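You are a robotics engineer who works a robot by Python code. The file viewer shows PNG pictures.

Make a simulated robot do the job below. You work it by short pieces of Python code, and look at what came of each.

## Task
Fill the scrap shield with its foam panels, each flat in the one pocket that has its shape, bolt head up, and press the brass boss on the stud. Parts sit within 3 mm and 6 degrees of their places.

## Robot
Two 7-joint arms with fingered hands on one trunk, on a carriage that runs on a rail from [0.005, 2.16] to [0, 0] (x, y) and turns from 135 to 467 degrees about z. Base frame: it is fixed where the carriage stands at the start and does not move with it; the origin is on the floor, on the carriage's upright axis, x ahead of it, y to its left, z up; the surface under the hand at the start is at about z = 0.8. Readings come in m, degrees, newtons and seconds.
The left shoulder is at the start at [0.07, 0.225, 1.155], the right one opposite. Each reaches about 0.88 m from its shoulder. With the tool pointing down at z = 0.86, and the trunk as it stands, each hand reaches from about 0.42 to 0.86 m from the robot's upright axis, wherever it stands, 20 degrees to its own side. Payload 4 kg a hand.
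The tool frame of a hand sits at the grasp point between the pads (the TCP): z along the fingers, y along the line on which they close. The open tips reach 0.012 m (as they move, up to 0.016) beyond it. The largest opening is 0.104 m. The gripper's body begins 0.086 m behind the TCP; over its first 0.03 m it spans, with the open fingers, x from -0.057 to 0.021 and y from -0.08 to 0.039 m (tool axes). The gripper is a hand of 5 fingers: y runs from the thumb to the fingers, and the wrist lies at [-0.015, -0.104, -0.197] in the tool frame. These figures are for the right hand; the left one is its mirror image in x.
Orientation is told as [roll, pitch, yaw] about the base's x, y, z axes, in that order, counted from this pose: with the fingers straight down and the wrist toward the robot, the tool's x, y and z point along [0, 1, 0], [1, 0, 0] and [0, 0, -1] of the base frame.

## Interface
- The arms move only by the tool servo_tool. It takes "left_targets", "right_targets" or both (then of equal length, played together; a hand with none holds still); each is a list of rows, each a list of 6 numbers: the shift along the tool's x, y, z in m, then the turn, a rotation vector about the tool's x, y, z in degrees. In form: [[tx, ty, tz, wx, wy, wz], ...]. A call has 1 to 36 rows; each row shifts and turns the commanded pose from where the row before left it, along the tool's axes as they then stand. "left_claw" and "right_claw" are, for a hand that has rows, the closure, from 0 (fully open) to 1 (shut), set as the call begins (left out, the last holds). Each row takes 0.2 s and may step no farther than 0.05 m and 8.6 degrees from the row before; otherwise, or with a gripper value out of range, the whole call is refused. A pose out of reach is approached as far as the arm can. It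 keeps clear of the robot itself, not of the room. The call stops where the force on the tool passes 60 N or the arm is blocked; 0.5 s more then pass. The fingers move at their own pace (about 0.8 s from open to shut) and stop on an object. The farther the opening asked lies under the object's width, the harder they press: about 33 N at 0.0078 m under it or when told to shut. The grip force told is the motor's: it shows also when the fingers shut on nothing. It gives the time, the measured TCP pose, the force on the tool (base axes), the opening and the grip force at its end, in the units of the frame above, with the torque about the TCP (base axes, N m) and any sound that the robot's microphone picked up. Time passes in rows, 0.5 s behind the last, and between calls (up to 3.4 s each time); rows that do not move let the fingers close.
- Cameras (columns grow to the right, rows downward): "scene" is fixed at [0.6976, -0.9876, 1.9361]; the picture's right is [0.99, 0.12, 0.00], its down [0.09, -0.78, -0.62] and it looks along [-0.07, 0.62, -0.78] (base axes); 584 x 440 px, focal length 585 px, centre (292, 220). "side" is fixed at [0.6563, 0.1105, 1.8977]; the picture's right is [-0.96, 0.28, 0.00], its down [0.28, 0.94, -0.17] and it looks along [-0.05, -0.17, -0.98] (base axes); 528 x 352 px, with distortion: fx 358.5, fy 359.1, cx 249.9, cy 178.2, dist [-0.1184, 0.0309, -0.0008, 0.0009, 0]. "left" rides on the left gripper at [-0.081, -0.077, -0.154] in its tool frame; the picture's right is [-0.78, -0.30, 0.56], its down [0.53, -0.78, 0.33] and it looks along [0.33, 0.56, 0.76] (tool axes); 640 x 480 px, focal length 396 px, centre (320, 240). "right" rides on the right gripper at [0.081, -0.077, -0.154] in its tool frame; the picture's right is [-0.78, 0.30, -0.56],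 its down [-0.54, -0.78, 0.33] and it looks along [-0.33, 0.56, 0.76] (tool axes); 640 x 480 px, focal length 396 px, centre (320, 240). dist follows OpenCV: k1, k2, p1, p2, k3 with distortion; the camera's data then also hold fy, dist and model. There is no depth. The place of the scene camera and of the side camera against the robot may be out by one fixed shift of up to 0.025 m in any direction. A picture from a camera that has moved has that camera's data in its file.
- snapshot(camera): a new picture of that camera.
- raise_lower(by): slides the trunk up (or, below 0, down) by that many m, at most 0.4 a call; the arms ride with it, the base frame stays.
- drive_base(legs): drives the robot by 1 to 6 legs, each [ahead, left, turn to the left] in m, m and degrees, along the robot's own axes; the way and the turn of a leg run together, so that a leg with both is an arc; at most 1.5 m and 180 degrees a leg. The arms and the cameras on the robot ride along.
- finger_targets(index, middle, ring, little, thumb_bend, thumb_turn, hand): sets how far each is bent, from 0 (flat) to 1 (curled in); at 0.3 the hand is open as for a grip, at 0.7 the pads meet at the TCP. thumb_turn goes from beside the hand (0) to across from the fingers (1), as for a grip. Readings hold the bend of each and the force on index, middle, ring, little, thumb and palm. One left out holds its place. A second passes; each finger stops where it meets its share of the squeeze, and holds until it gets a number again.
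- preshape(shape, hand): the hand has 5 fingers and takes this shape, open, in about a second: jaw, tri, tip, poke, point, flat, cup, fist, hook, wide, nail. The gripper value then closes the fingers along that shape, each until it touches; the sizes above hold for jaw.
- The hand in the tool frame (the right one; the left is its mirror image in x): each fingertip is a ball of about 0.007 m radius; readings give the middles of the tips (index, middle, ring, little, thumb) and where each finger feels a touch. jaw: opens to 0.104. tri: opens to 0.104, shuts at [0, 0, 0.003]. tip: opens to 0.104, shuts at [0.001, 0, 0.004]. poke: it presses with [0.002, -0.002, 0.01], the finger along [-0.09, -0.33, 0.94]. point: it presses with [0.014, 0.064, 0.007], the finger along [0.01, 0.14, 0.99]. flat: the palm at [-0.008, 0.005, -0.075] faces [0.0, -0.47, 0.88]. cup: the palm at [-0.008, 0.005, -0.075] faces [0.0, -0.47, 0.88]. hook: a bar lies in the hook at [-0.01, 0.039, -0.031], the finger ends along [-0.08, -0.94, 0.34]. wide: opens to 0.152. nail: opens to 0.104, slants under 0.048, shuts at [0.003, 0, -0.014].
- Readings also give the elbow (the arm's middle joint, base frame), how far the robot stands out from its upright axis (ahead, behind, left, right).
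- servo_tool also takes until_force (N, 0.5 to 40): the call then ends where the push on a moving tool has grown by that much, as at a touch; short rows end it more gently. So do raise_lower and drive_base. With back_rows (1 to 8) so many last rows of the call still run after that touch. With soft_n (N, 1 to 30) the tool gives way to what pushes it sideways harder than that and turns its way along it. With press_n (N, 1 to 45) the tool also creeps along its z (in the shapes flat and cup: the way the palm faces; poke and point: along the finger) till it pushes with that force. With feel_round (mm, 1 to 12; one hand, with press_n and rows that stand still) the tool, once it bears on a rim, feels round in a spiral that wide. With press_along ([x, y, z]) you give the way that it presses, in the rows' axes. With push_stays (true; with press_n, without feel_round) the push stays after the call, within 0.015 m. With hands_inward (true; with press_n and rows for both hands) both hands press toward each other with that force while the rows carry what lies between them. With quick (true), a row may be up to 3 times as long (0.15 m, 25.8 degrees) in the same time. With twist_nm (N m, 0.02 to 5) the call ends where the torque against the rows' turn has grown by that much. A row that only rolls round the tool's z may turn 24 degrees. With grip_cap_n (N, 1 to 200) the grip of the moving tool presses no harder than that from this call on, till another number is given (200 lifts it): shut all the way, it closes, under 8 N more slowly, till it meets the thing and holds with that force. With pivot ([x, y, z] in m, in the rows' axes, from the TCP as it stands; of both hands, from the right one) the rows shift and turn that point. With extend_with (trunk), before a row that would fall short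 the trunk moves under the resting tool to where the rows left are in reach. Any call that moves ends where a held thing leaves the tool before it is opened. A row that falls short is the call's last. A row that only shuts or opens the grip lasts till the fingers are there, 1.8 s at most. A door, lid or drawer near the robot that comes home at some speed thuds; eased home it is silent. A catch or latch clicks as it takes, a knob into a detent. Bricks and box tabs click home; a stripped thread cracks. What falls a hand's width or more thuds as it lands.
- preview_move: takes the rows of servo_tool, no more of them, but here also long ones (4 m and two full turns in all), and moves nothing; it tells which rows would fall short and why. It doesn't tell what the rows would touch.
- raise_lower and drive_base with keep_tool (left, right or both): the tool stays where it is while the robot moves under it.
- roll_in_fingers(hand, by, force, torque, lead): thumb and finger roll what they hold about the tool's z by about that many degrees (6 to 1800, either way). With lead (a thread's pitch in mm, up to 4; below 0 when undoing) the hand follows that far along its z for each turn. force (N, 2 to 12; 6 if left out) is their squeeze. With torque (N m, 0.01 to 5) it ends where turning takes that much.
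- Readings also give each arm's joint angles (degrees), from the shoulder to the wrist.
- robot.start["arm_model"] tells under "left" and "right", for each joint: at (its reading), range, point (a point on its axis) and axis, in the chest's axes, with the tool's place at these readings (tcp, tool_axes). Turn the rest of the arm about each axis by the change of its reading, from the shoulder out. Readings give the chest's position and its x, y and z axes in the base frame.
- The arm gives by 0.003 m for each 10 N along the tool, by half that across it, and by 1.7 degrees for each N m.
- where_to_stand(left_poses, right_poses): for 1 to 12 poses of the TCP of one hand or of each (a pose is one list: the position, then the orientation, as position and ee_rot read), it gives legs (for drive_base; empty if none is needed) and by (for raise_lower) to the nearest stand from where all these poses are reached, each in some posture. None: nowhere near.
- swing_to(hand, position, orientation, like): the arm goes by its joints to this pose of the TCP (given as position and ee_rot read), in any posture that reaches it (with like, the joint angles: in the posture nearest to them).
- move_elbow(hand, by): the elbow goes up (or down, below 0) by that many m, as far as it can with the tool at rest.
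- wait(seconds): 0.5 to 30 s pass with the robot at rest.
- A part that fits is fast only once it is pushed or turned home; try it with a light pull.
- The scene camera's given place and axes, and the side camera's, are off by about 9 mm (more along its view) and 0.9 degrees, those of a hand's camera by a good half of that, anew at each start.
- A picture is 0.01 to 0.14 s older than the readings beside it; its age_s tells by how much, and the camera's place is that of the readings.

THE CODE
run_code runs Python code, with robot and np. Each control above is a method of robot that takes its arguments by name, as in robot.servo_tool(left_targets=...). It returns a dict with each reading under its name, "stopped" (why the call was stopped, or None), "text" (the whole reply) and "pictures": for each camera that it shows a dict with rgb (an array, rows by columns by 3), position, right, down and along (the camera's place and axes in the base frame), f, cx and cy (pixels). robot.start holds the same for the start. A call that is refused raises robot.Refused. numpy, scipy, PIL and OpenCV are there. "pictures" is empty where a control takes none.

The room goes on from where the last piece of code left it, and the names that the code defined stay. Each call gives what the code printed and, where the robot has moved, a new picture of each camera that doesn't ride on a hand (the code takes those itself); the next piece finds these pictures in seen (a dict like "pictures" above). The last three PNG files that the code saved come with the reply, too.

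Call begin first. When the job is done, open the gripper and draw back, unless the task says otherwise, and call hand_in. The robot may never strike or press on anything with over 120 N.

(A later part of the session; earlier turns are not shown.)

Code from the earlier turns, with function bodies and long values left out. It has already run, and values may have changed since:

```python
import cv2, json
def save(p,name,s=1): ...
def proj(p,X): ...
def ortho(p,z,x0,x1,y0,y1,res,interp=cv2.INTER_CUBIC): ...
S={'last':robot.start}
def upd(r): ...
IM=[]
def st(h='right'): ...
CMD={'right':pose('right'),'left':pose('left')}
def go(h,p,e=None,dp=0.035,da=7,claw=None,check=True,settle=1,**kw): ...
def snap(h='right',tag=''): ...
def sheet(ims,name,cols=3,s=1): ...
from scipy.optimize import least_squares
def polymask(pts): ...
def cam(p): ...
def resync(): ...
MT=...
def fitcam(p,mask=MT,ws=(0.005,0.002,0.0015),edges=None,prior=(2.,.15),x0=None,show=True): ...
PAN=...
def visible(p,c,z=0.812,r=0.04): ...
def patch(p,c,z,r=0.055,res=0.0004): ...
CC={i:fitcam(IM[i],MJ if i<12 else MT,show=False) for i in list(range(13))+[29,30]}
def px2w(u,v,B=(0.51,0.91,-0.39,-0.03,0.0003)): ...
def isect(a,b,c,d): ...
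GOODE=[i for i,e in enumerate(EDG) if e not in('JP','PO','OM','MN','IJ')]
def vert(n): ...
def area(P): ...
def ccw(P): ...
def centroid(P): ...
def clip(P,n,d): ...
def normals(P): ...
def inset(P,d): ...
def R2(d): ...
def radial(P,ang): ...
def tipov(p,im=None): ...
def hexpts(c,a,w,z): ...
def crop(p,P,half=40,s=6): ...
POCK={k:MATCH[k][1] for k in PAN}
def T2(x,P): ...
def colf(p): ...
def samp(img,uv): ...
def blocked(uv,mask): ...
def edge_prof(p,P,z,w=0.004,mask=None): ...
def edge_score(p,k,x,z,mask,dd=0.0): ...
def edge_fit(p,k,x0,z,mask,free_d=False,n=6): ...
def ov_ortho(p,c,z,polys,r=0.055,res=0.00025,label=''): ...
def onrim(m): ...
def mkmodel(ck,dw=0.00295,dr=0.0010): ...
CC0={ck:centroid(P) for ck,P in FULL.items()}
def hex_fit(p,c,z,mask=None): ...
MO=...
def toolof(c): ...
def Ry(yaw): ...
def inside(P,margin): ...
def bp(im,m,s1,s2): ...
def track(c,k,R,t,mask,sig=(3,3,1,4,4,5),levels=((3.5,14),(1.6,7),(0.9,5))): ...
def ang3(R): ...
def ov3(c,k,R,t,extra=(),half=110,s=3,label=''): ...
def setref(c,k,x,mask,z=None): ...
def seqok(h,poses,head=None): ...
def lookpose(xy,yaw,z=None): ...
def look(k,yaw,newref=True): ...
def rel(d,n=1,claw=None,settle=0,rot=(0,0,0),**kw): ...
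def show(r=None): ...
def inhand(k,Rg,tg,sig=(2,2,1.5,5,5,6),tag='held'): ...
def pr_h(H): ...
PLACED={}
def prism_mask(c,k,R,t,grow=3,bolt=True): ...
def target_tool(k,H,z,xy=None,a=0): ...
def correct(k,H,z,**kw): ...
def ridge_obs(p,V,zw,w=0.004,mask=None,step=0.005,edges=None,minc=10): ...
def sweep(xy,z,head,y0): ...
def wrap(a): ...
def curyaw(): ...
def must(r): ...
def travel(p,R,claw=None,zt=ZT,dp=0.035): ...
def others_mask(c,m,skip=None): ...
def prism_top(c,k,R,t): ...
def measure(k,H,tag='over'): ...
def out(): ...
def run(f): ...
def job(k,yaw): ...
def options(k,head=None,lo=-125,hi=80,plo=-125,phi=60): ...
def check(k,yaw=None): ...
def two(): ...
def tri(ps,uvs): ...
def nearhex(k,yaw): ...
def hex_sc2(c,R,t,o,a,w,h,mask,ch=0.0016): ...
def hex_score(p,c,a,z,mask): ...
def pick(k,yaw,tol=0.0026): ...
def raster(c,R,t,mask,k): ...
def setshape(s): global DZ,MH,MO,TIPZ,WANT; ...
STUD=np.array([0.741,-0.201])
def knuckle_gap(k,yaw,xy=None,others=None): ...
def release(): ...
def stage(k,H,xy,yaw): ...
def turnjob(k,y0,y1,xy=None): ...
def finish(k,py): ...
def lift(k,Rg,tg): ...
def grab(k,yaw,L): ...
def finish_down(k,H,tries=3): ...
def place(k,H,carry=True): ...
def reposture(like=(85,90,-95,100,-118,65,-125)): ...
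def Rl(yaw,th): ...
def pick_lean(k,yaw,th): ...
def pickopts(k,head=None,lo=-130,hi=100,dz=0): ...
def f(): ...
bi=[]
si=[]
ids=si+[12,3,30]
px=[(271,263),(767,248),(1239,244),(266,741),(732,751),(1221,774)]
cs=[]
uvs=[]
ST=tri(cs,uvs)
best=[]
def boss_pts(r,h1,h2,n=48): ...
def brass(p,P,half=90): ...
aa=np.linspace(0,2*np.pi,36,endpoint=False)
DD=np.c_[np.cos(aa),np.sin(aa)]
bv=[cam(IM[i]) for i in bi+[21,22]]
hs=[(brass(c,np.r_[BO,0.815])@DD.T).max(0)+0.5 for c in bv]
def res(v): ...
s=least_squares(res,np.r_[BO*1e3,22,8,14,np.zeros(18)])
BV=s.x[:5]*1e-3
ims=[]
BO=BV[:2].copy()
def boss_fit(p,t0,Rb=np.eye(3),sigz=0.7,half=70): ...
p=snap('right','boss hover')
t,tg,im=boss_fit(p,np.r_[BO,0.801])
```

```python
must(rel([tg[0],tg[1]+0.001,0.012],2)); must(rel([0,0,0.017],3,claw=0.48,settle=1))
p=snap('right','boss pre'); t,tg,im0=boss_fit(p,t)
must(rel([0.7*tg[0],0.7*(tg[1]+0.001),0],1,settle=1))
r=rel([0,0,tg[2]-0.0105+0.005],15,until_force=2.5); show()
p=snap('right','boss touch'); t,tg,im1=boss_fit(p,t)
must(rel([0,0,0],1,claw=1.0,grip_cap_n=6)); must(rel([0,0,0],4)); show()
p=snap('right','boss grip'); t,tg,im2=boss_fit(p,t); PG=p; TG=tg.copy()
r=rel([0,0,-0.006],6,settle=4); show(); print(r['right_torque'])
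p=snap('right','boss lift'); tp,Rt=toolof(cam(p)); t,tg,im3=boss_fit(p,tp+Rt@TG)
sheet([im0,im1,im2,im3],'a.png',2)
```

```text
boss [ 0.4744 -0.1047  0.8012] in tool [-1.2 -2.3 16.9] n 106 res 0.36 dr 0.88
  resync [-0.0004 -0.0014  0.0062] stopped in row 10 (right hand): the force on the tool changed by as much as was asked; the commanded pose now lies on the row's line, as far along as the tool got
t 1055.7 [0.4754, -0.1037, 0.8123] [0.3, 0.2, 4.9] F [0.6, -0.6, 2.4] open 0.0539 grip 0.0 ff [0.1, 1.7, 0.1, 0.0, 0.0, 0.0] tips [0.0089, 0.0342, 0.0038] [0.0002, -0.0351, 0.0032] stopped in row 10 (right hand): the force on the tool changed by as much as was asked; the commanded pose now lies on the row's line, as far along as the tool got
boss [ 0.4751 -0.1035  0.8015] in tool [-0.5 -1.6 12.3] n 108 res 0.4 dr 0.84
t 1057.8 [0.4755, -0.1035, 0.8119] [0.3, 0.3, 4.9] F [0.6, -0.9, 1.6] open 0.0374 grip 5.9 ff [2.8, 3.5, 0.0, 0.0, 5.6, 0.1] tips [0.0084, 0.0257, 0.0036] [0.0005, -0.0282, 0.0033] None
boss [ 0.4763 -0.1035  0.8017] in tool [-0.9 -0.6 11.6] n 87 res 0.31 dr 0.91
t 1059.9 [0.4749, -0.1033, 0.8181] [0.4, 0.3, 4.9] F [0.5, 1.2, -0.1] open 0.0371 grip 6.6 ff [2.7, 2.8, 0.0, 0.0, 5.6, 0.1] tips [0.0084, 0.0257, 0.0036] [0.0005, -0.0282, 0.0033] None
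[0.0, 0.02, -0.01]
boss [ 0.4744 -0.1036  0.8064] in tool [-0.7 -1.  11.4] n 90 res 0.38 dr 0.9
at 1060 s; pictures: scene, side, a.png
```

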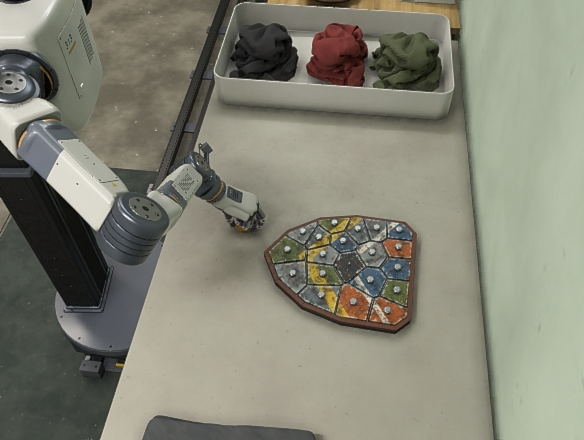

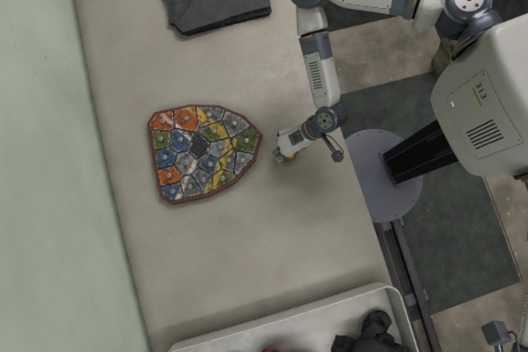

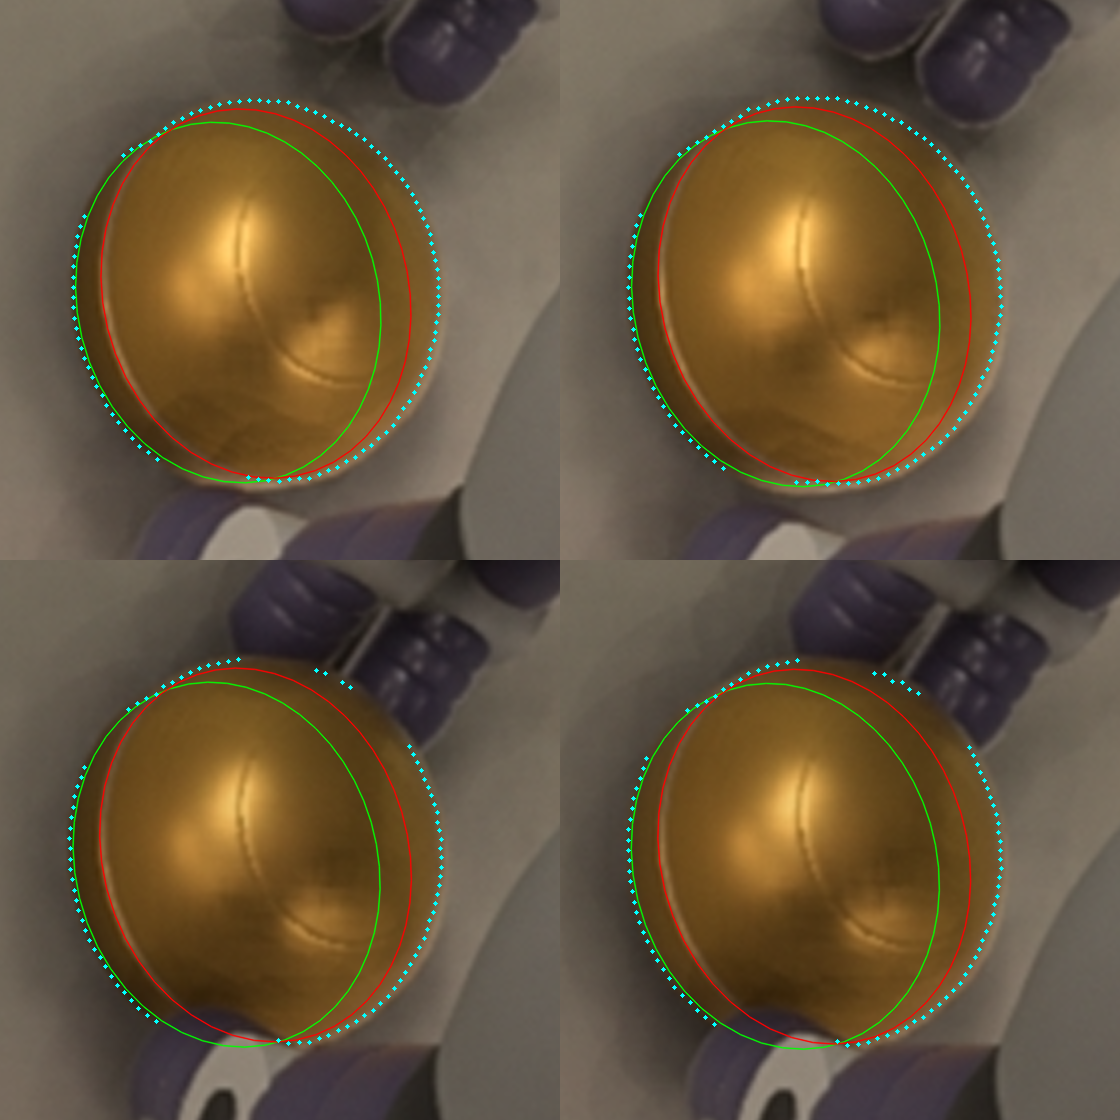

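```python
TG=tg.copy()
upd(robot.wait(seconds=3)); must(rel([0,0,-0.008],2,settle=1)); show()
p=snap('right','boss lift'); tp,Rt=toolof(cam(p)); t,tg,im1=boss_fit(p,tp+Rt@TG)
if np.linalg.norm(tg-TG)<0.001:
    must(go('right',np.r_[BO,0.866],None,dp=0.01,settle=1))
    p=snap('right','boss up'); tp,Rt=toolof(cam(p)); t,tg,im2=boss_fit(p,tp+Rt@TG); show()
    sheet([im1,im2],'a.png',2)
```

```text
t 1063.8 [0.4755, -0.1031, 0.8254] [0.4, 0.3, 4.9] F [0.3, -0.2, 0.0] open 0.0372 grip 5.9 ff [2.6, 3.1, 0.1, 0.1, 5.7, 0.1] tips [0.0084, 0.0257, 0.0036] [-0.0014, -0.028, 0.0028] None
boss [ 0.4748 -0.1041  0.8142] in tool [-0.7 -1.  11.2] n 90 res 0.43 dr 0.87
boss [ 0.4738 -0.1045  0.8546] in tool [-0.9 -0.8 11.3] n 87 res 0.37 dr 0.73
t 1065.3 [0.4742, -0.1029, 0.8641] [0.4, 0.3, 4.9] F [-0.5, -0.1, 0.5] open 0.0371 grip 5.8 ff [3.1, 3.3, 0.0, 0.0, 5.9, 0.0] tips [0.0088, 0.0251, 0.0044] [-0.0014, -0.028, 0.0028] None
at 1065 s; pictures: scene, side, a.png
```

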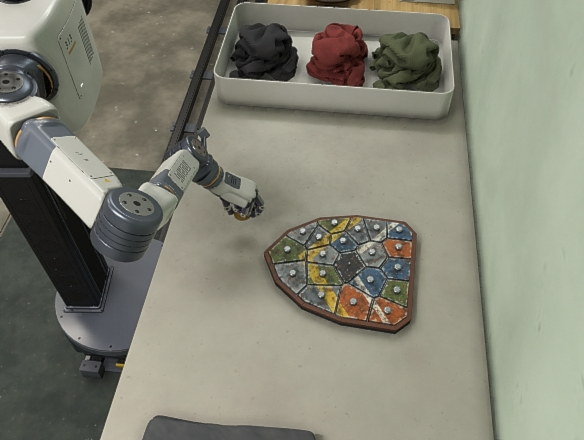

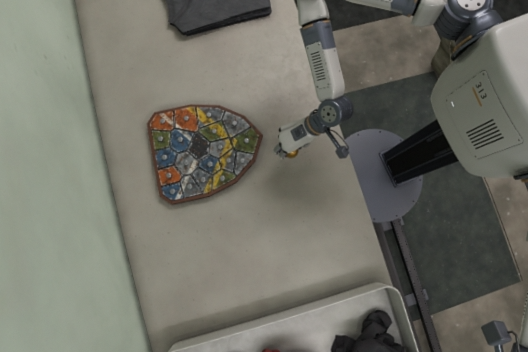

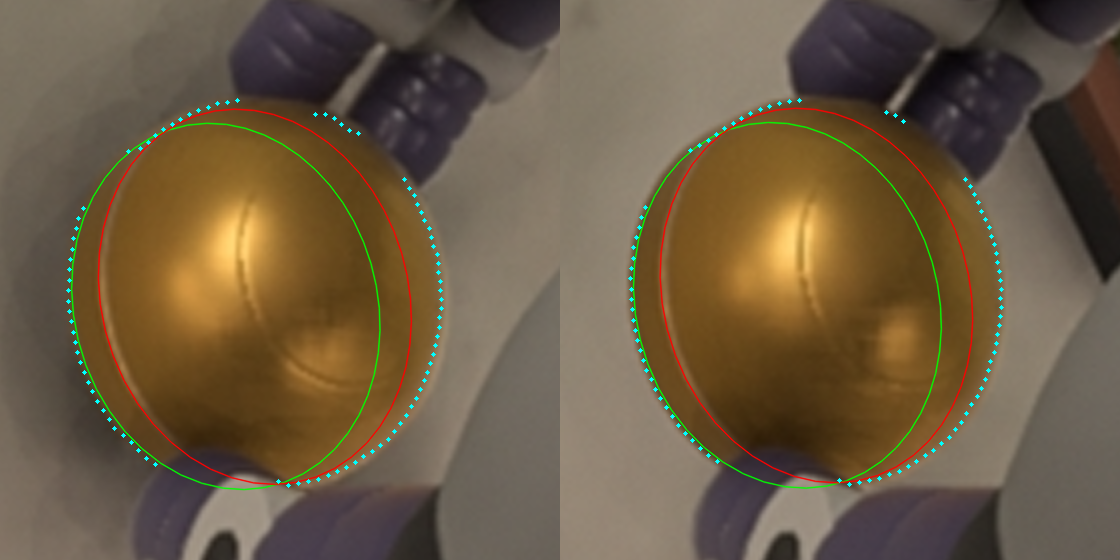

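```python
TG=np.array([-0.0007,-0.0009,0.0112]); ZPL=0.8254
Rb=CMD['right'][1]
def f(): travel(np.r_[ST[:2],0.842]-Rb@TG,Rb,zt=0.87,dp=0.02)
run(f)
MB=polymask([(255,300),(275,262),(300,255),(315,225),(345,195),(380,172),(445,146),(500,141),(640,203),(640,480),(400,480),(355,432),(275,415),(268,370),(255,340)])
def bmeasure(tag):
    global TG
    p=snap('right',tag); c=cam(p)
    cf=fitcam(p,others_mask(c,MB),ws=(0.0025,0.0015),edges=GOODE,prior=(1,.1),show=False)
    cf=fitcam(p,others_mask(cf,MB),ws=(0.0025,0.0015,0.001),edges=GOODE,prior=(1,.1))
    tp,Rt=toolof(cf); t,tg,im=boss_fit(cf,tp+Rt@TG,half=110)
    t0=tp+Rt@TG; e=(t0-ST)*1e3; print('  off stud (fixed hold)',e[:2].round(2),'base z',t0[2].round(4),'| (seen)',((t-ST)*1e3)[:2].round(2))
    return dict(t=t0,Rt=Rt,im=im,cf=cf,seen=t,tg=tg)
M=bmeasure('boss over'); save(M['im'],'a.png'); im=M['cf']['rgb'].copy(); im[MB]=im[MB]//2+np.uint8([0,60,0]); save(im,'b.png',1.5)
```

```text
t 1070.1 right [0.7406, -0.202, 0.8525] [0.3, 0.2, 5.0] F [0.3, 0.0, -0.2] open 0.0377 grip 6.1 J [82.3, 35.6, -116.2, 64.3, -116.2, 30.9, -125.3]
cam fit 329 (74, 74, 0.017113379022128627) dpos [ 0.1  1.1 -0.5] drot [ 0.04  0.02 -0.03]
boss [ 0.7376 -0.2015  0.8411] in tool [-0.4 -1.1 11. ] n 86 res 0.65 dr 1.53
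  off stud (fixed hold) [-0.43  1.17] base z 0.8409 | (seen) [-0.63  1.5 ]
at 1070 s; pictures: scene, side, a.png, b.png
```

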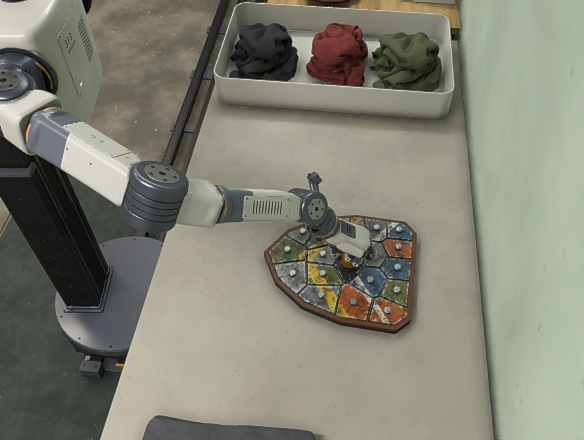

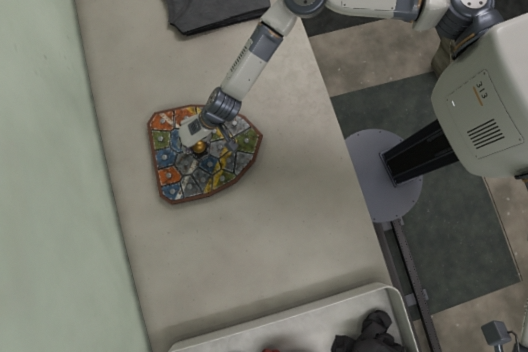

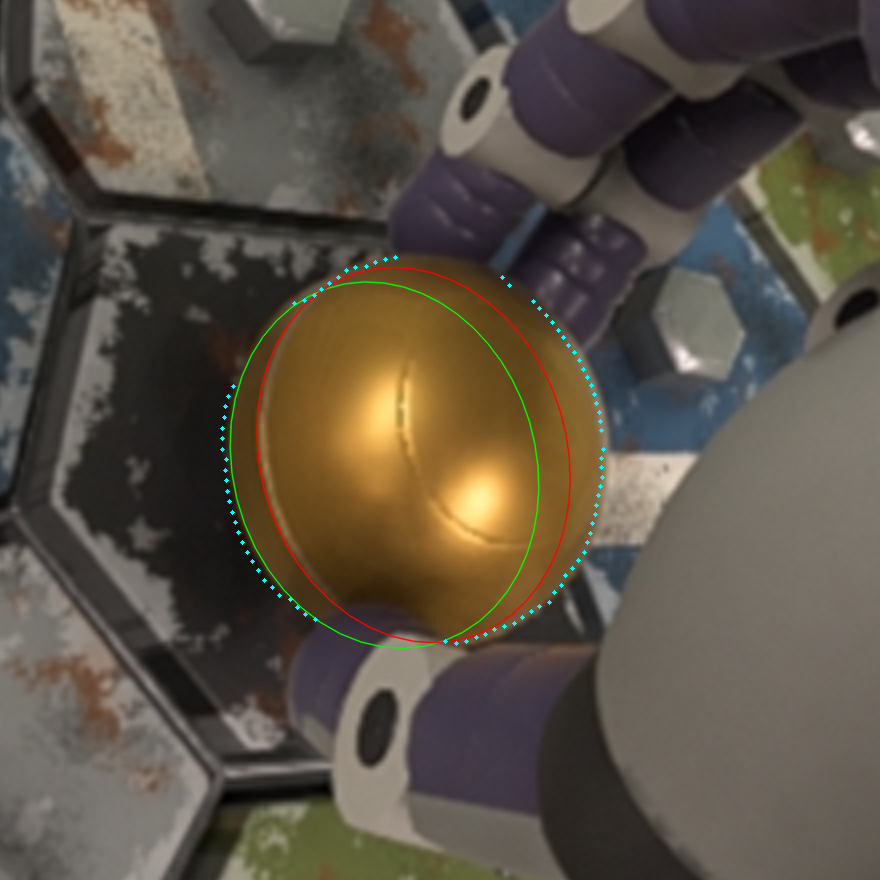

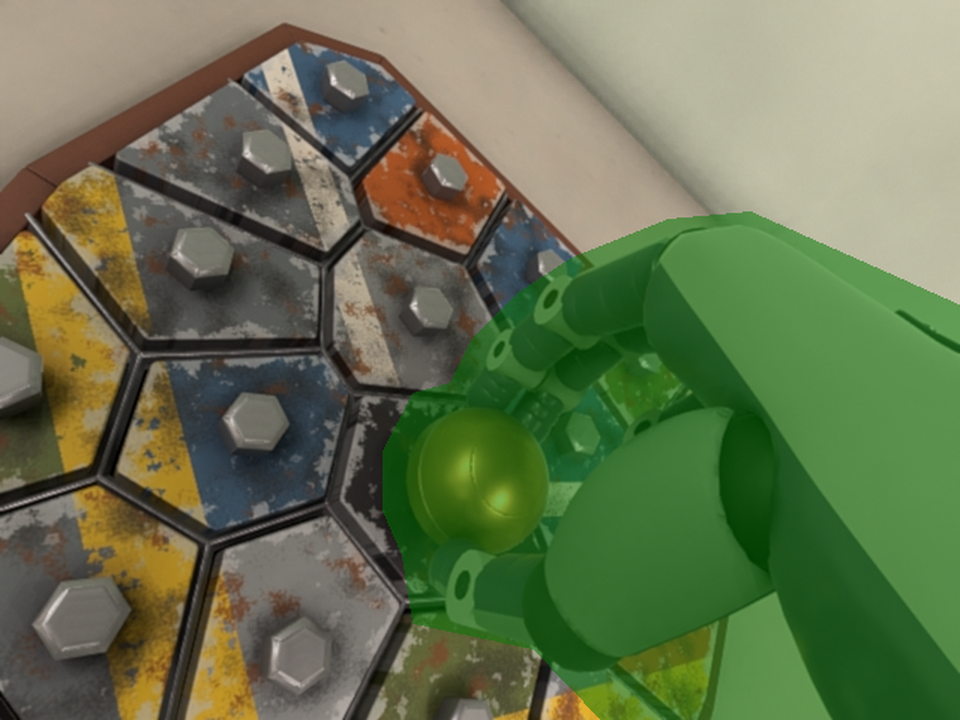

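```python
TG=np.array([-0.0005,-0.001,0.0111])
for i in range(3):
    d=np.r_[(ST-M['t'])[:2]*0.8,0.8375-M['t'][2]]; must(rel(M['Rt'].T@d,1,settle=2)); M=bmeasure('boss over')
    if np.linalg.norm((ST-M['t'])[:2])<0.0006: break
dz=M['t'][2]-ZPL+0.003
r=rel(M['Rt'].T@np.r_[(ST-M['t'])[:2]*0.5,-dz],int(dz/0.0007),until_force=3); show(); print([l for l in r['text'].split('\n') if 'sound' in l or 'click' in l or 'heard' in l])
M=bmeasure('boss down'); save(M['im'],'a.png')
```

```text
cam fit 330 (73, 73, 0.02072435067596472) dpos [0.  0.4 0.1] drot [ 0.01  0.01 -0.03]
boss [ 0.7387 -0.2024  0.8374] in tool [-0.4 -1.2 10.9] n 87 res 0.67 dr 1.56
  off stud (fixed hold) [0.7  0.49] base z 0.8372 | (seen) [0.5  0.62]
cam fit 331 (73, 73, 0.035137666707406603) dpos [-0.   0.4  0.1] drot [ 0.01  0.01 -0.03]
boss [ 0.7385 -0.2025  0.8373] in tool [-0.5 -1.3 10.9] n 90 res 0.71 dr 1.58
  off stud (fixed hold) [0.6  0.51] base z 0.8371 | (seen) [0.3  0.53]
cam fit 332 (71, 71, 0.023290064820119055) dpos [ 0.6  0.3 -0.3] drot [ 0.01 -0.01 -0.08]
boss [ 0.7375 -0.2038  0.8385] in tool [-0.5 -1.3 10.9] n 87 res 0.74 dr 1.5
  off stud (fixed hold) [-0.38 -0.76] base z 0.8383 | (seen) [-0.72 -0.77]
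  resync [0.0008 0.0007 0.0016] stopped in row 22 (right hand): the force on the tool changed by as much as was asked; the commanded pose now lies on the row's line, as far along as the tool got
t 1077.5 [0.7394, -0.203, 0.8363] [0.3, 0.2, 5.0] F [1.2, -0.5, 0.4] open 0.0361 grip 6.1 ff [3.4, 3.0, 0.1, 0.0, 5.3, 0.0] tips [0.0087, 0.025, 0.004] [-0.0009, -0.0287, 0.0026] stopped in row 22 (right hand): the force on the tool changed by as much as was asked; the commanded pose now lies on the row's line, as far along as the tool got
[]
cam fit 333 (67, 67, 0.015234335849100685) dpos [0.6 1.1 0.4] drot [ 0.04 -0.02 -0.03]
boss [ 0.7383 -0.2029  0.8252] in tool [-0.6 -1.  10.9] n 76 res 0.58 dr 1.23
  off stud (fixed hold) [0.07 0.2 ] base z 0.8249 | (seen) [0.05 0.07]
at 1078 s; pictures: scene, side, a.png
```

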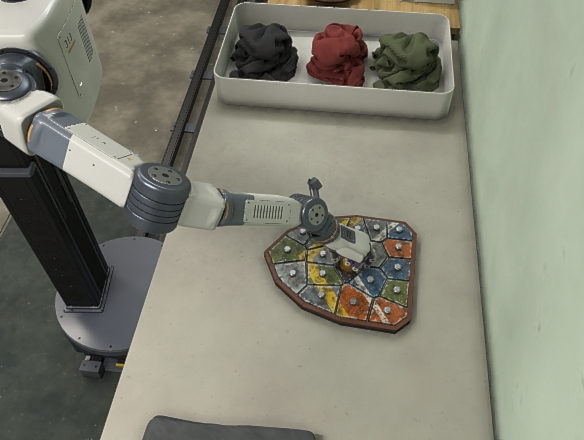

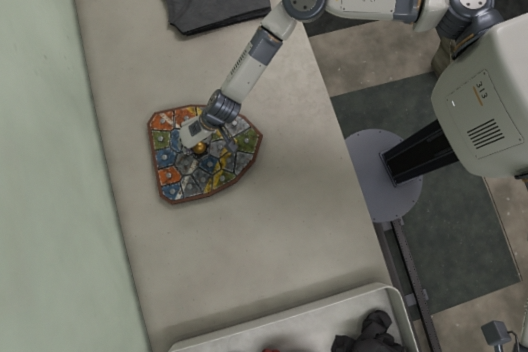

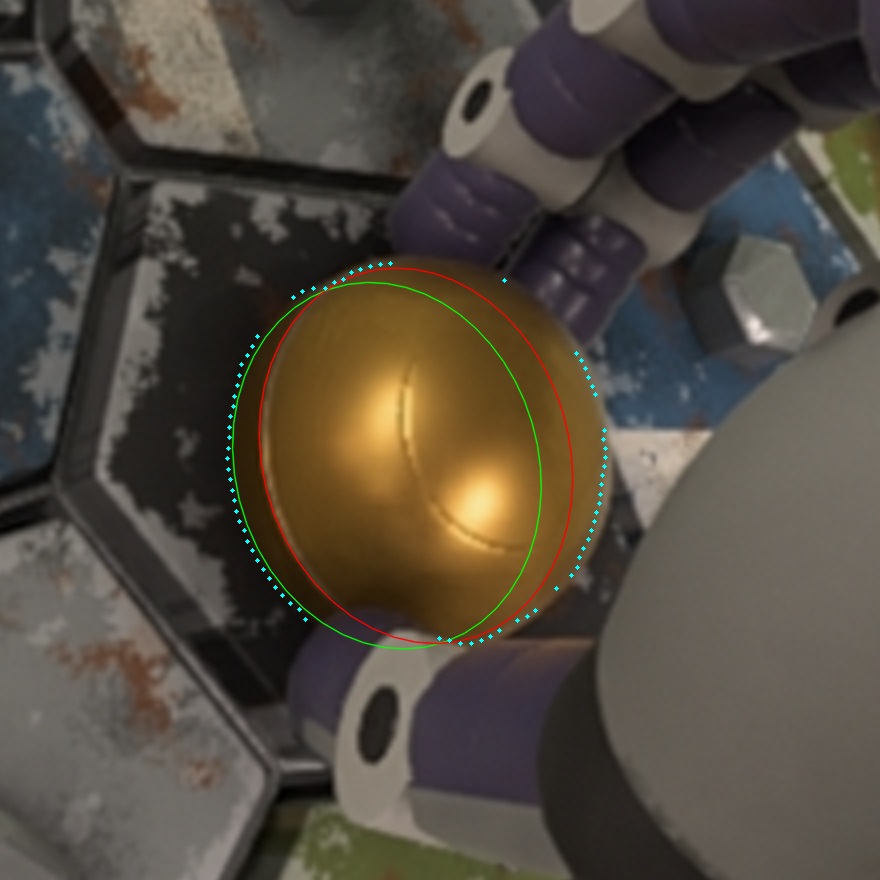

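```python
def extra(r): return [l for l in r['text'].split('\n') if not l.startswith(('left_','right_','chest','robot x','stands','trunk','time','right joints'))]
r=must(rel([0,0,0],1,claw=0.48)); print(extra(r)); must(rel([0,0,0],1)); must(rel([0,0,-0.06],6))
must(go('right',lookpose(ST[:2],5,0.84),Ry(5),settle=2))
p=snap('right','boss set'); MTRI=polymask([(270,390),(300,372),(345,372),(362,340),(340,270),(312,255),(325,205),(380,165),(445,146),(500,141),(640,203),(640,480),(290,480)])
cf=fitcam(p,others_mask(cam(p),MTRI|polymask(cv2.convexHull(proj(cam(p),boss_pts(0.024,0.008,0.018)+np.r_[ST[:2],ZPL]).astype(np.int32))[:,0])),ws=(0.0025,0.0015,0.001),edges=GOODE,prior=(1,.1))
t,tg,im=boss_fit(cf,np.r_[ST[:2],ZPL],half=80); print((t-np.r_[ST[:2],ZPL])*1e3); save(im,'a.png')
r=upd(robot.preshape(shape='poke',hand='right')); print(r['right_fingertips'])
```

```text
[]
cam fit 334 (52, 52, 0.2315831819122647) dpos [-0.8  0.9  0.2] drot [ 0.03  0.02 -0.01]
boss [ 0.7377 -0.2027  0.8255] in tool [ 35.9 -11.8  74.5] n 97 res 0.58 dr 0.81
[-0.51560522  0.34977279  0.09778455]
[[0.0017, 0.002, 0.0038], [-0.0089, -0.0038, -0.0452], [-0.0248, -0.0071, -0.0517], [-0.0368, -0.009, -0.0563], [0.0121, -0.0002, -0.0355]]
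at 1084 s; pictures: scene, side, a.png
```

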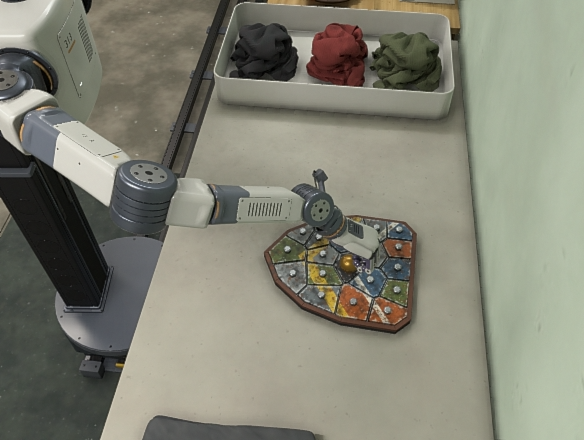

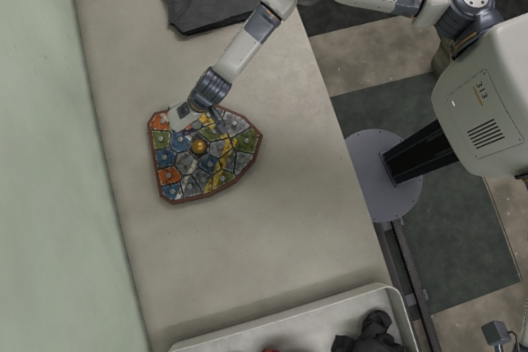

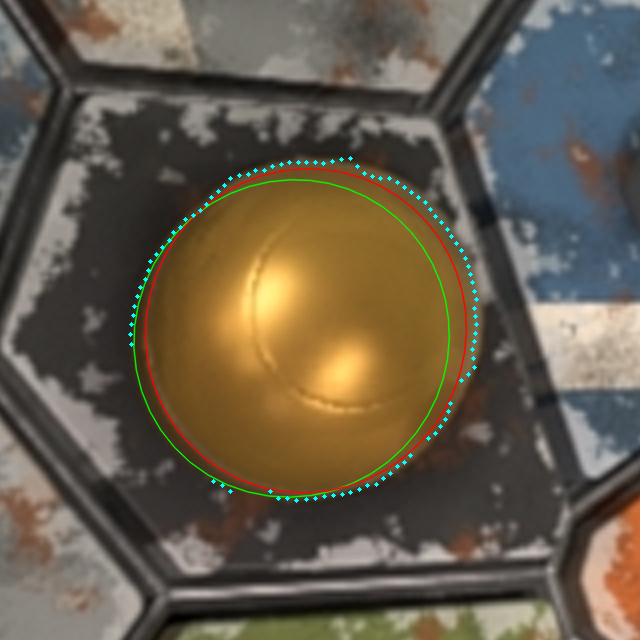

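```python
tip=np.array([0.0017,0.002,0.0038]); R_=Ry(5); ztop=ZPL+0.0236
must(go('right',np.r_[ST[:2],ztop+0.007+0.035]-R_@tip,R_,settle=1))
must(go('right',np.r_[ST[:2],ztop+0.007+0.008]-R_@tip,R_,dp=0.01,settle=2))
c=cam(snap('right','poke')); tp,Rt=toolof(c); e=ST[:2]-(tp+Rt@tip)[:2]; print(e*1e3,(tp+Rt@tip)[2])
must(rel(Rt.T@np.r_[0.7*e,0],1,settle=1))
r=rel([0,0,0.014],20,until_force=2.5); show(); print(extra(r)); z0=r['right_position'][2]
p1=snap('right','poke touch')
r=rel([0,0,0.012],24,until_force=20); show(); print(extra(r))
p2=snap('right','poke press')
sheet([crop(cam(p),np.r_[ST[:2],0.84],70,4)[0] for p in (p1,p2)],'a.png',2)
```

```text
[ 0.27626392 -0.93163545] 0.8638685427100734
  resync [-0.0004  0.0011  0.0052] stopped in row 15 (right hand): the force on the tool changed by as much as was asked; the commanded pose now lies on the row's line, as far along as the tool got
t 1089.9 [0.7362, -0.2044, 0.859] [-0.1, -0.1, 4.9] F [-0.6, -0.6, 1.3] open 0.0 grip 0.1 ff [1.2, 0.0, 0.0, 0.0, 0.0, 0.1] tips [0.0016, -0.001, 0.0028] [0.0064, -0.0033, -0.0404] stopped in row 15 (right hand): the force on the tool changed by as much as was asked; the commanded pose now lies on the row's line, as far along as the tool got
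['heard: snap', "stopped in row 15 (right hand): the force on the tool changed by as much as was asked; the commanded pose now lies on the row's line, as far along as the tool got"]
  resync [ 0.0013 -0.0016  0.0124] None
t 1095.3 [0.7375, -0.206, 0.8594] [0.0, -0.7, 4.9] F [-1.7, -2.6, 18.8] open 0.0 grip 0.1 ff [19.3, 0.0, 0.1, 0.0, 0.0, 0.0] tips [0.0016, -0.001, 0.0028] [0.0064, -0.0033, -0.0404] None
[]
at 1095 s; pictures: scene, side, a.png
```

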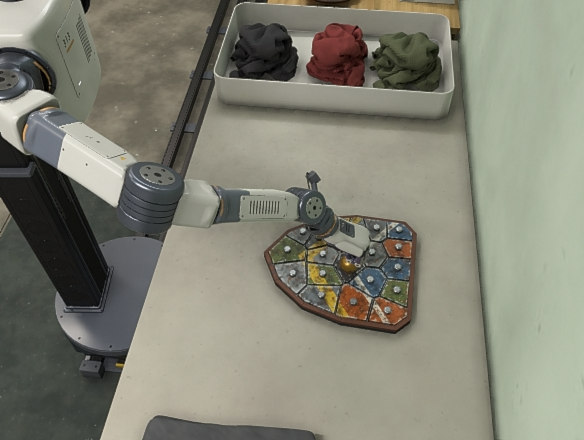

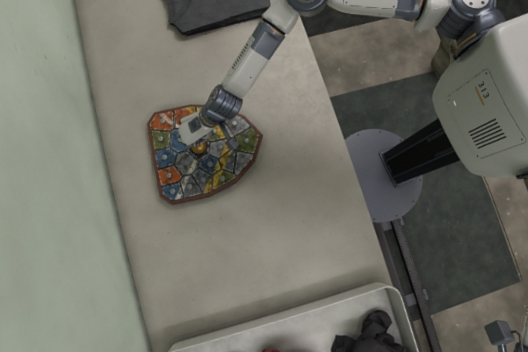

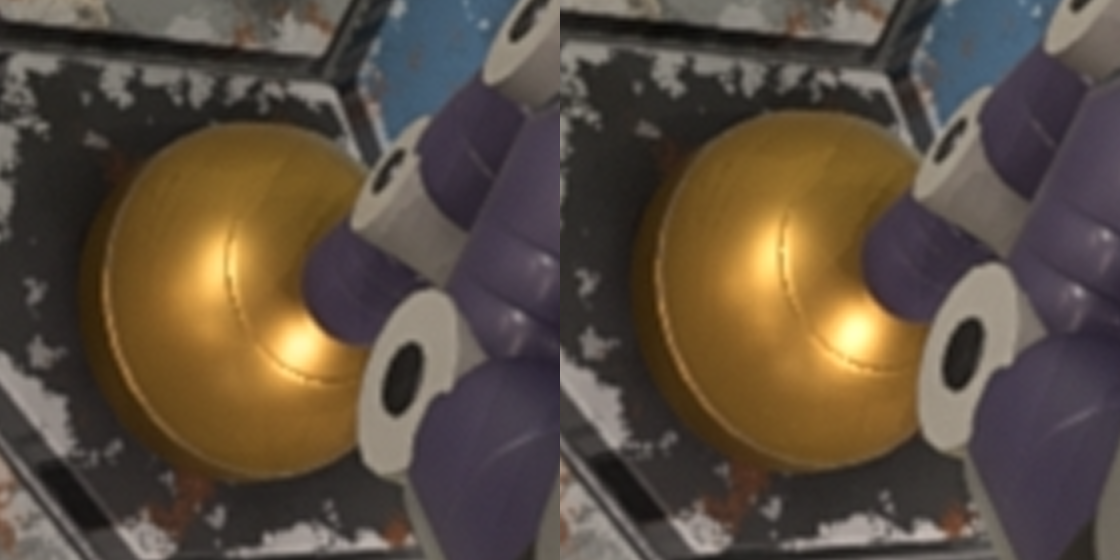

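```python
r=rel([0,0,-0.018],6); show(); print(extra(r)); resync()
must(go('right',np.r_[ST[:2],0.905],Ry(5),dp=0.015))
upd(robot.preshape(shape='tri',hand='right')); must(rel([0,0,0],3,claw=0.48))
R_=Ry(5); must(go('right',np.r_[ST[:2],ZPL+0.018]-R_@TG,R_,dp=0.012,settle=2))
M=bmeasure('boss regrip') if False else None
p=snap('right','boss regrip'); t,tg,im0=boss_fit(p,np.r_[ST[:2],ZPL])
must(rel([tg[0]-TG[0],tg[1]-TG[1],tg[2]-0.0128],3,settle=2,until_force=4))
p=snap('right','boss regrip'); t,tg,im0=boss_fit(p,np.r_[ST[:2],ZPL]); show()
must(rel([0,0,0],1,claw=1.0,grip_cap_n=4)); must(rel([0,0,0],5)); show(); print(extra(S['last']))
r=rel([0,0,-0.005],12,until_force=2.0); show(); print(extra(r))
p=snap('right','boss pull'); t,tg,im1=boss_fit(p,np.r_[ST[:2],ZPL],sigz=2); sheet([im0,im1],'a.png',2)
```

```text
resync [-0.0019 -0.0001 -0.0135] None
t 1097.0 [0.7354, -0.2061, 0.8639] [-0.3, 0.1, 5.1] F [0.3, -0.4, 0.5] open 0.0 grip 0.1 ff [0.0, 0.1, 0.0, 0.0, 0.1, 0.0] tips [0.0019, 0.0022, 0.0036] [0.0064, -0.0033, -0.0404] None
[]
boss [ 0.7381 -0.2029  0.8256] in tool [-2.1 -0.5 29.3] n 110 res 0.63 dr 0.89
boss [ 0.7395 -0.2049  0.8256] in tool [-0.4 -1.5 14.4] n 105 res 0.6 dr 1.01
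t 1103.5 [0.7401, -0.203, 0.8394] [0.3, 0.0, 4.9] F [-0.8, -0.1, -0.2] open 0.0548 grip 0.1 ff [0.0, 0.1, 0.0, 0.0, 0.0, 0.0] tips [0.0096, 0.0342, 0.0041] [-0.0005, -0.0352, 0.0025] None
t 1106.2 [0.7401, -0.2033, 0.8395] [0.3, 0.0, 4.9] F [-0.3, 0.4, 0.4] open 0.0351 grip 4.5 ff [2.5, 2.2, 0.0, 0.1, 4.3, 0.1] tips [0.0082, 0.0248, 0.0043] [0.0, -0.0271, 0.0034] None
[]
  resync [ 0.0005  0.     -0.0037] stopped in row 8 (right hand): the force on the tool changed by as much as was asked; the commanded pose now lies on the row's line, as far along as the tool got
t 1108.2 [0.7403, -0.2039, 0.8393] [0.3, 0.0, 4.9] F [-0.5, -0.6, 0.3] open 0.0349 grip 3.8 ff [2.0, 1.7, 0.0, 0.1, 4.9, 0.0] tips [0.0089, 0.0234, 0.0041] [0.0, -0.0282, 0.0031] stopped in row 8 (right hand): the force on the tool changed by as much as was asked; the commanded pose now lies on the row's line, as far along as the tool got
["stopped in row 8 (right hand): the force on the tool changed by as much as was asked; the commanded pose now lies on the row's line, as far along as the tool got"]
boss [ 0.7382 -0.203   0.8283] in tool [ 0.9 -3.1 12.9] n 74 res 0.67 dr 0.65
at 1108 s; pictures: scene, side, a.png
```

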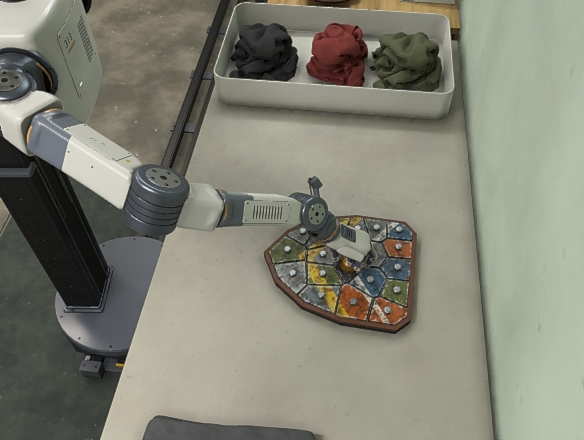

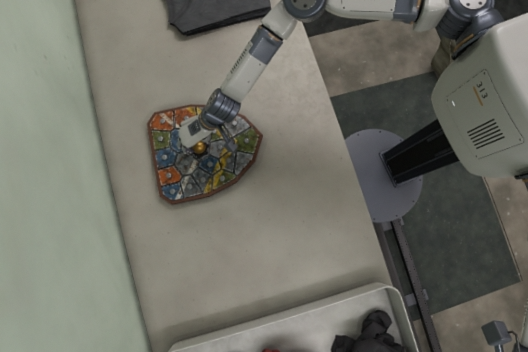

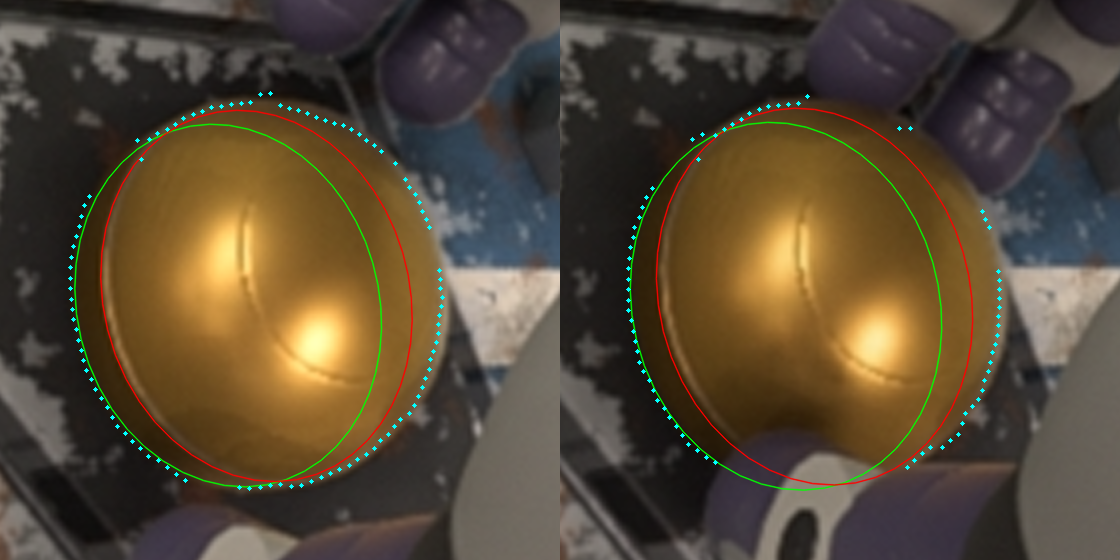

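```python
r=must(rel([0,0,0],1,claw=0.46)); print(extra(r)); must(rel([0,0,0],1)); must(rel([0,0,-0.07],7))
upd(robot.preshape(shape='tip',hand='right')); r=rel([0,0,0],1,claw=0.0,grip_cap_n=200)
fi=[]
for p_,e_ in [([0.63,-0.22,0.95],[0,0,0]),([0.66,-0.32,0.96],[0,0,0]),([0.76,-0.33,0.95],[0,0,-10]),([0.77,-0.20,0.95],[0,0,-10]),([0.68,-0.14,0.96],[0,0,-35]),([0.66,-0.22,0.97],[0,0,-65]),([0.66,-0.26,1.02],[0,10,-20]),([0.62,-0.30,0.90],[0,-10,-5])]:
    r=go('right',p_,e_,settle=2)
    if r is None: continue
    fi.append(snap('right','final')['id'])
print(fi); sheet([IM[i] for i in fi],'a.png',3,0.8)
```

```text
[]
  resync [0.0034 0.0017 0.0034] None
  resync [-0.0034 -0.0015 -0.0036] None
[341, 342, 343, 344, 345, 346, 347, 348]
at 1126 s; pictures: scene, side, a.png
```

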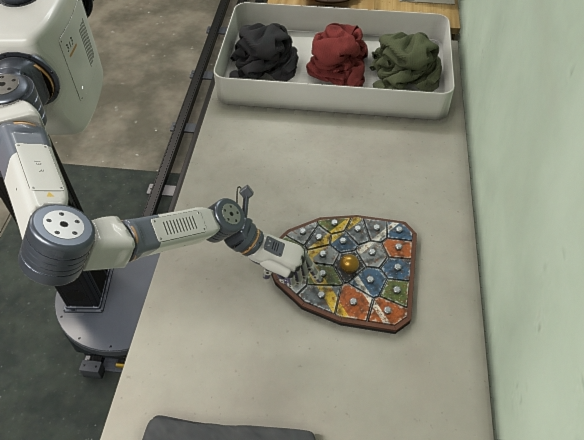

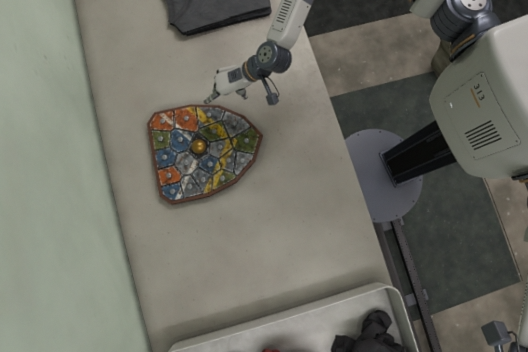

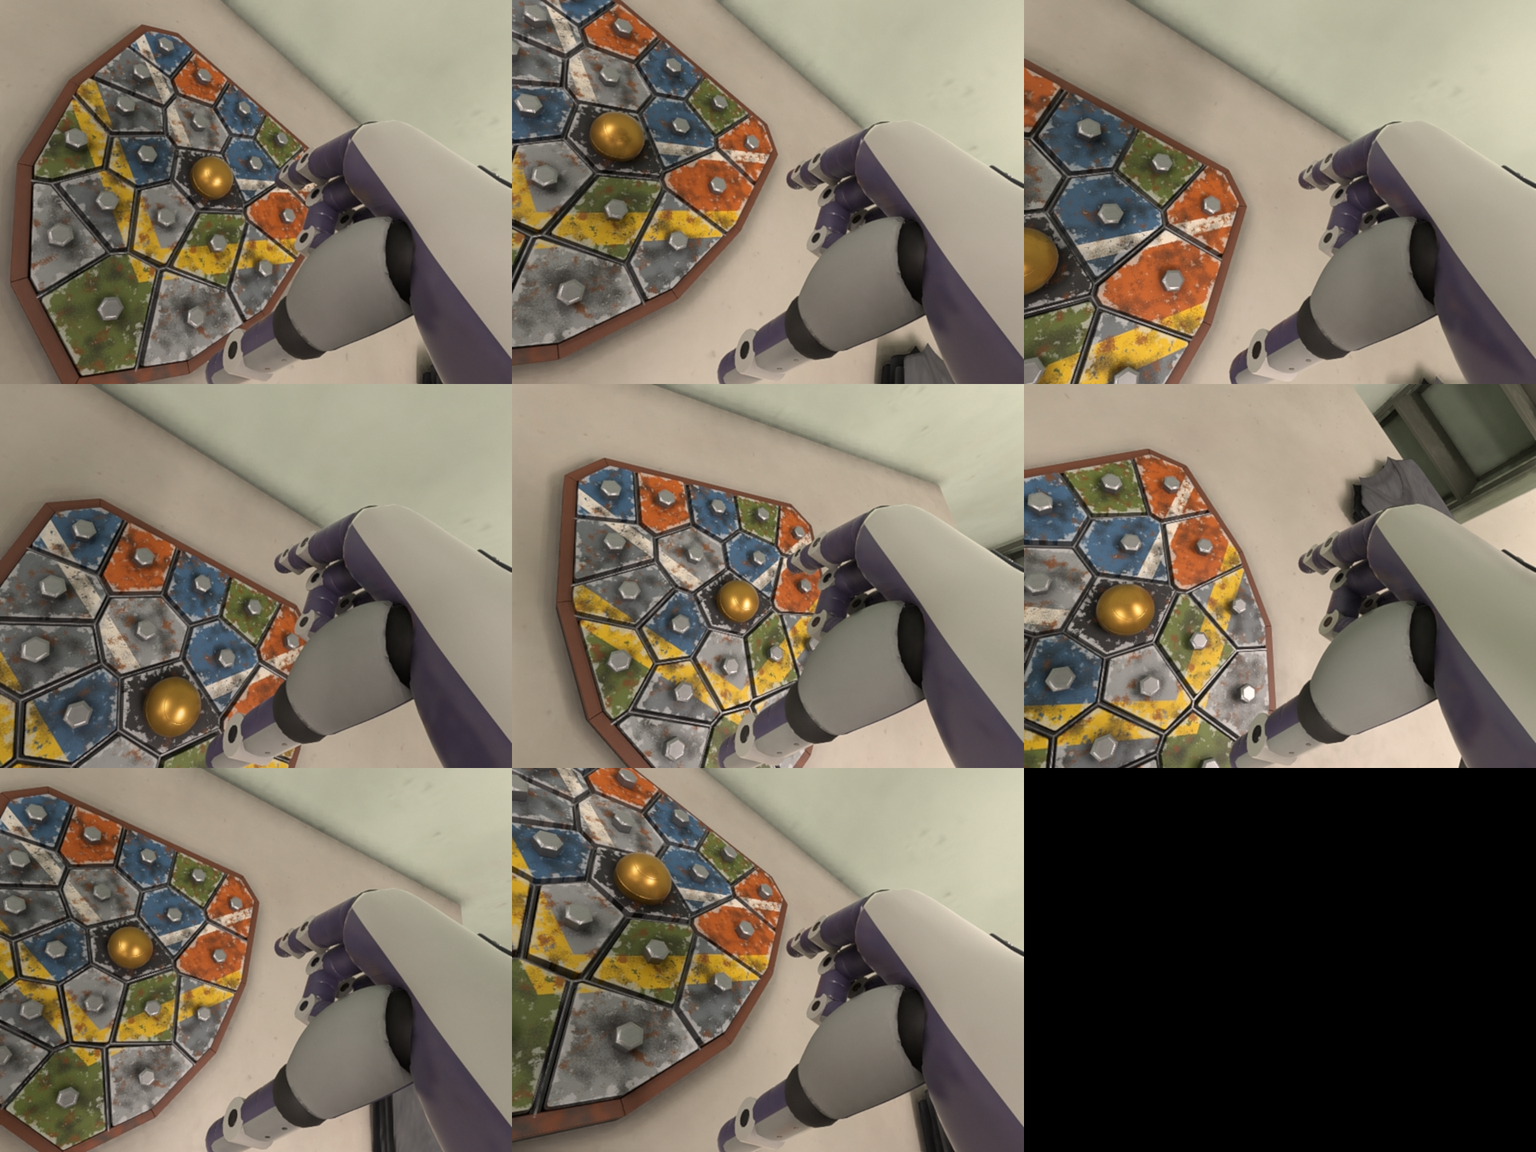

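```python
go('right',[0.58,-0.34,0.98],[0,0,-5]); go('right',[0.50,-0.42,1.12],[0,0,-10],settle=2); st()
def bossmask(c): return polymask(cv2.convexHull(proj(c,boss_pts(0.023,0.008,0.017)+np.r_[ST[:2],ZPL]).astype(np.int32))[:,0])
FC={}
for i in fi:
    c=cam(IM[i]); cf=fitcam(IM[i],others_mask(c,MT|bossmask(c)),ws=(0.0025,0.0015),edges=GOODE,prior=(1,.1),show=False)
    FC[i]=fitcam(IM[i],others_mask(cf,MT|bossmask(cf)),ws=(0.0025,0.0015,0.001),edges=GOODE,prior=(1,.1),show=False)
for k in PAN:
    obs=[]
    for i,c in FC.items():
        if visible(c,CC0[POCK[k]],0.825,0.028)<0.9: continue
        R,t,cc,sd=track(c,k,*PLACED[k],MT|bossmask(c),levels=((2.5,10),(1.4,6)))
        if cc>0.8: obs.append((c,R,t))
    X=tri([o[0] for o in obs],[proj(o[0],o[2]) for o in obs]) if len(obs)>1 else obs[0][2]
    a=np.median([ang3(o[1]) for o in obs],0)
    print('%-13s %s n=%d dxy %s mm  top %.4f tilt %s turn %.1f'%(k,POCK[k],len(obs),((X[:2]-CC0[POCK[k]])*1e3).round(1),X[2],a[:2].round(1),a[2]))
ts=[boss_fit(FC[i],np.r_[ST[:2],ZPL],sigz=2)[0] for i in (341,342,345,346,347,348)]
X=tri([FC[i] for i in (341,342,345,346,347,348)],[proj(FC[i],t) for i,t in zip((341,342,345,346,347,348),ts)]); print('boss',((X-np.r_[ST[:2],ZPL])*1e3).round(1))
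B=(0.51,0.91,-0.39,-0.03,0.0004); save(ortho(FC[347],0.825,*B),'a.png')
```

```text
t 1129.0 right [0.4989, -0.4173, 1.1193] [-0.2, -0.1, -9.9] F [-0.1, 0.6, -0.3] open 0.1019 grip 0.0 J [116.3, 96.4, -101.1, 120.0, -109.0, 76.1, -139.3]
gy_far        L1 n=3 dxy [0.9 0.4] mm  top 0.8239 tilt [-0.3  0.1] turn 0.4
greenyel      M6 n=6 dxy [-0.2 -1.3] mm  top 0.8233 tilt [0.1 0.1] turn 0.3
green_big     B2 n=2 dxy [0.2 0.3] mm  top 0.8244 tilt [0.4 0.2] turn 0.5
blueyel       M3 n=4 dxy [ 0.2 -0.3] mm  top 0.8241 tilt [-0.4 -0.3] turn -0.2
greyyel       M5 n=5 dxy [ 0.3 -0.4] mm  top 0.8240 tilt [-0.2  0.1] turn -0.8
orange_big    R1 n=5 dxy [-0.2 -0.8] mm  top 0.8239 tilt [-0.   0.2] turn 0.4
grey_thin     B1 n=1 dxy [ 0.4 -0.7] mm  top 0.8234 tilt [-0.1 -0.2] turn 0.4
grey_big      B3 n=4 dxy [ 0.9 -1.2] mm  top 0.8220 tilt [0.  0.2] turn 0.3
gy_near       M4 n=2 dxy [ 0.5 -0.1] mm  top 0.8242 tilt [ 0.5 -0. ] turn 0.3
orange_sm     T2 n=5 dxy [ 1.5 -0.4] mm  top 0.8230 tilt [0.2 0.2] turn 0.8
gy_mid        R2 n=4 dxy [ 1.2 -0.4] mm  top 0.8234 tilt [0.2 0.1] turn -0.3
blue_mid      T3 n=7 dxy [ 0.7 -0.8] mm  top 0.8236 tilt [-0.1  0.2] turn -0.1
grey_hex      M1 n=6 dxy [0.3 0.4] mm  top 0.8234 tilt [-0.1  0.1] turn 0.1
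gy_long       L2 n=2 dxy [-0.2  0.5] mm  top 0.8240 tilt [-0.2  0.3] turn -0.6
blue_white    T1 n=4 dxy [-0.1  0.3] mm  top 0.8237 tilt [-0.3  0.1] turn 0.0
green_far     L3 n=2 dxy [ 0. -0.] mm  top 0.8241 tilt [-0.1 -0.3] turn 0.7
orange_white  T5 n=5 dxy [ 1.4 -0.2] mm  top 0.8241 tilt [0.  0.2] turn 0.0
green_sq      T4 n=7 dxy [ 0.8 -0. ] mm  top 0.8238 tilt [-0.1  0.1] turn -0.6
blue_big      M2 n=8 dxy [ 0.2 -0.2] mm  top 0.8237 tilt [0.  0.2] turn -1.0
boss [ 0.738  -0.2029  0.8256] in tool [ 16.1 106.1 126.7] n 105 res 0.68 dr 0.64
boss [ 0.7385 -0.2045  0.8257] in tool [117.7  82.7 132.7] n 101 res 0.57 dr 0.65
boss [ 0.738  -0.2032  0.8255] in tool [-19.   81.9 137.1] n 99 res 0.49 dr 0.63
boss [ 0.7379 -0.2034  0.8257] in tool [ 76.8  15.9 145.2] n 114 res 0.67 dr 0.63
boss [ 0.7387 -0.2027  0.8257] in tool [ 80.3  86.1 183.2] n 118 res 0.72 dr 0.98
boss [ 0.7379 -0.203   0.8256] in tool [109.4  92.4  92.5] n 98 res 0.51 dr 0.62
boss [ 0.2 -0.3 -0.2]
at 1129 s; pictures: scene, side, a.png
```

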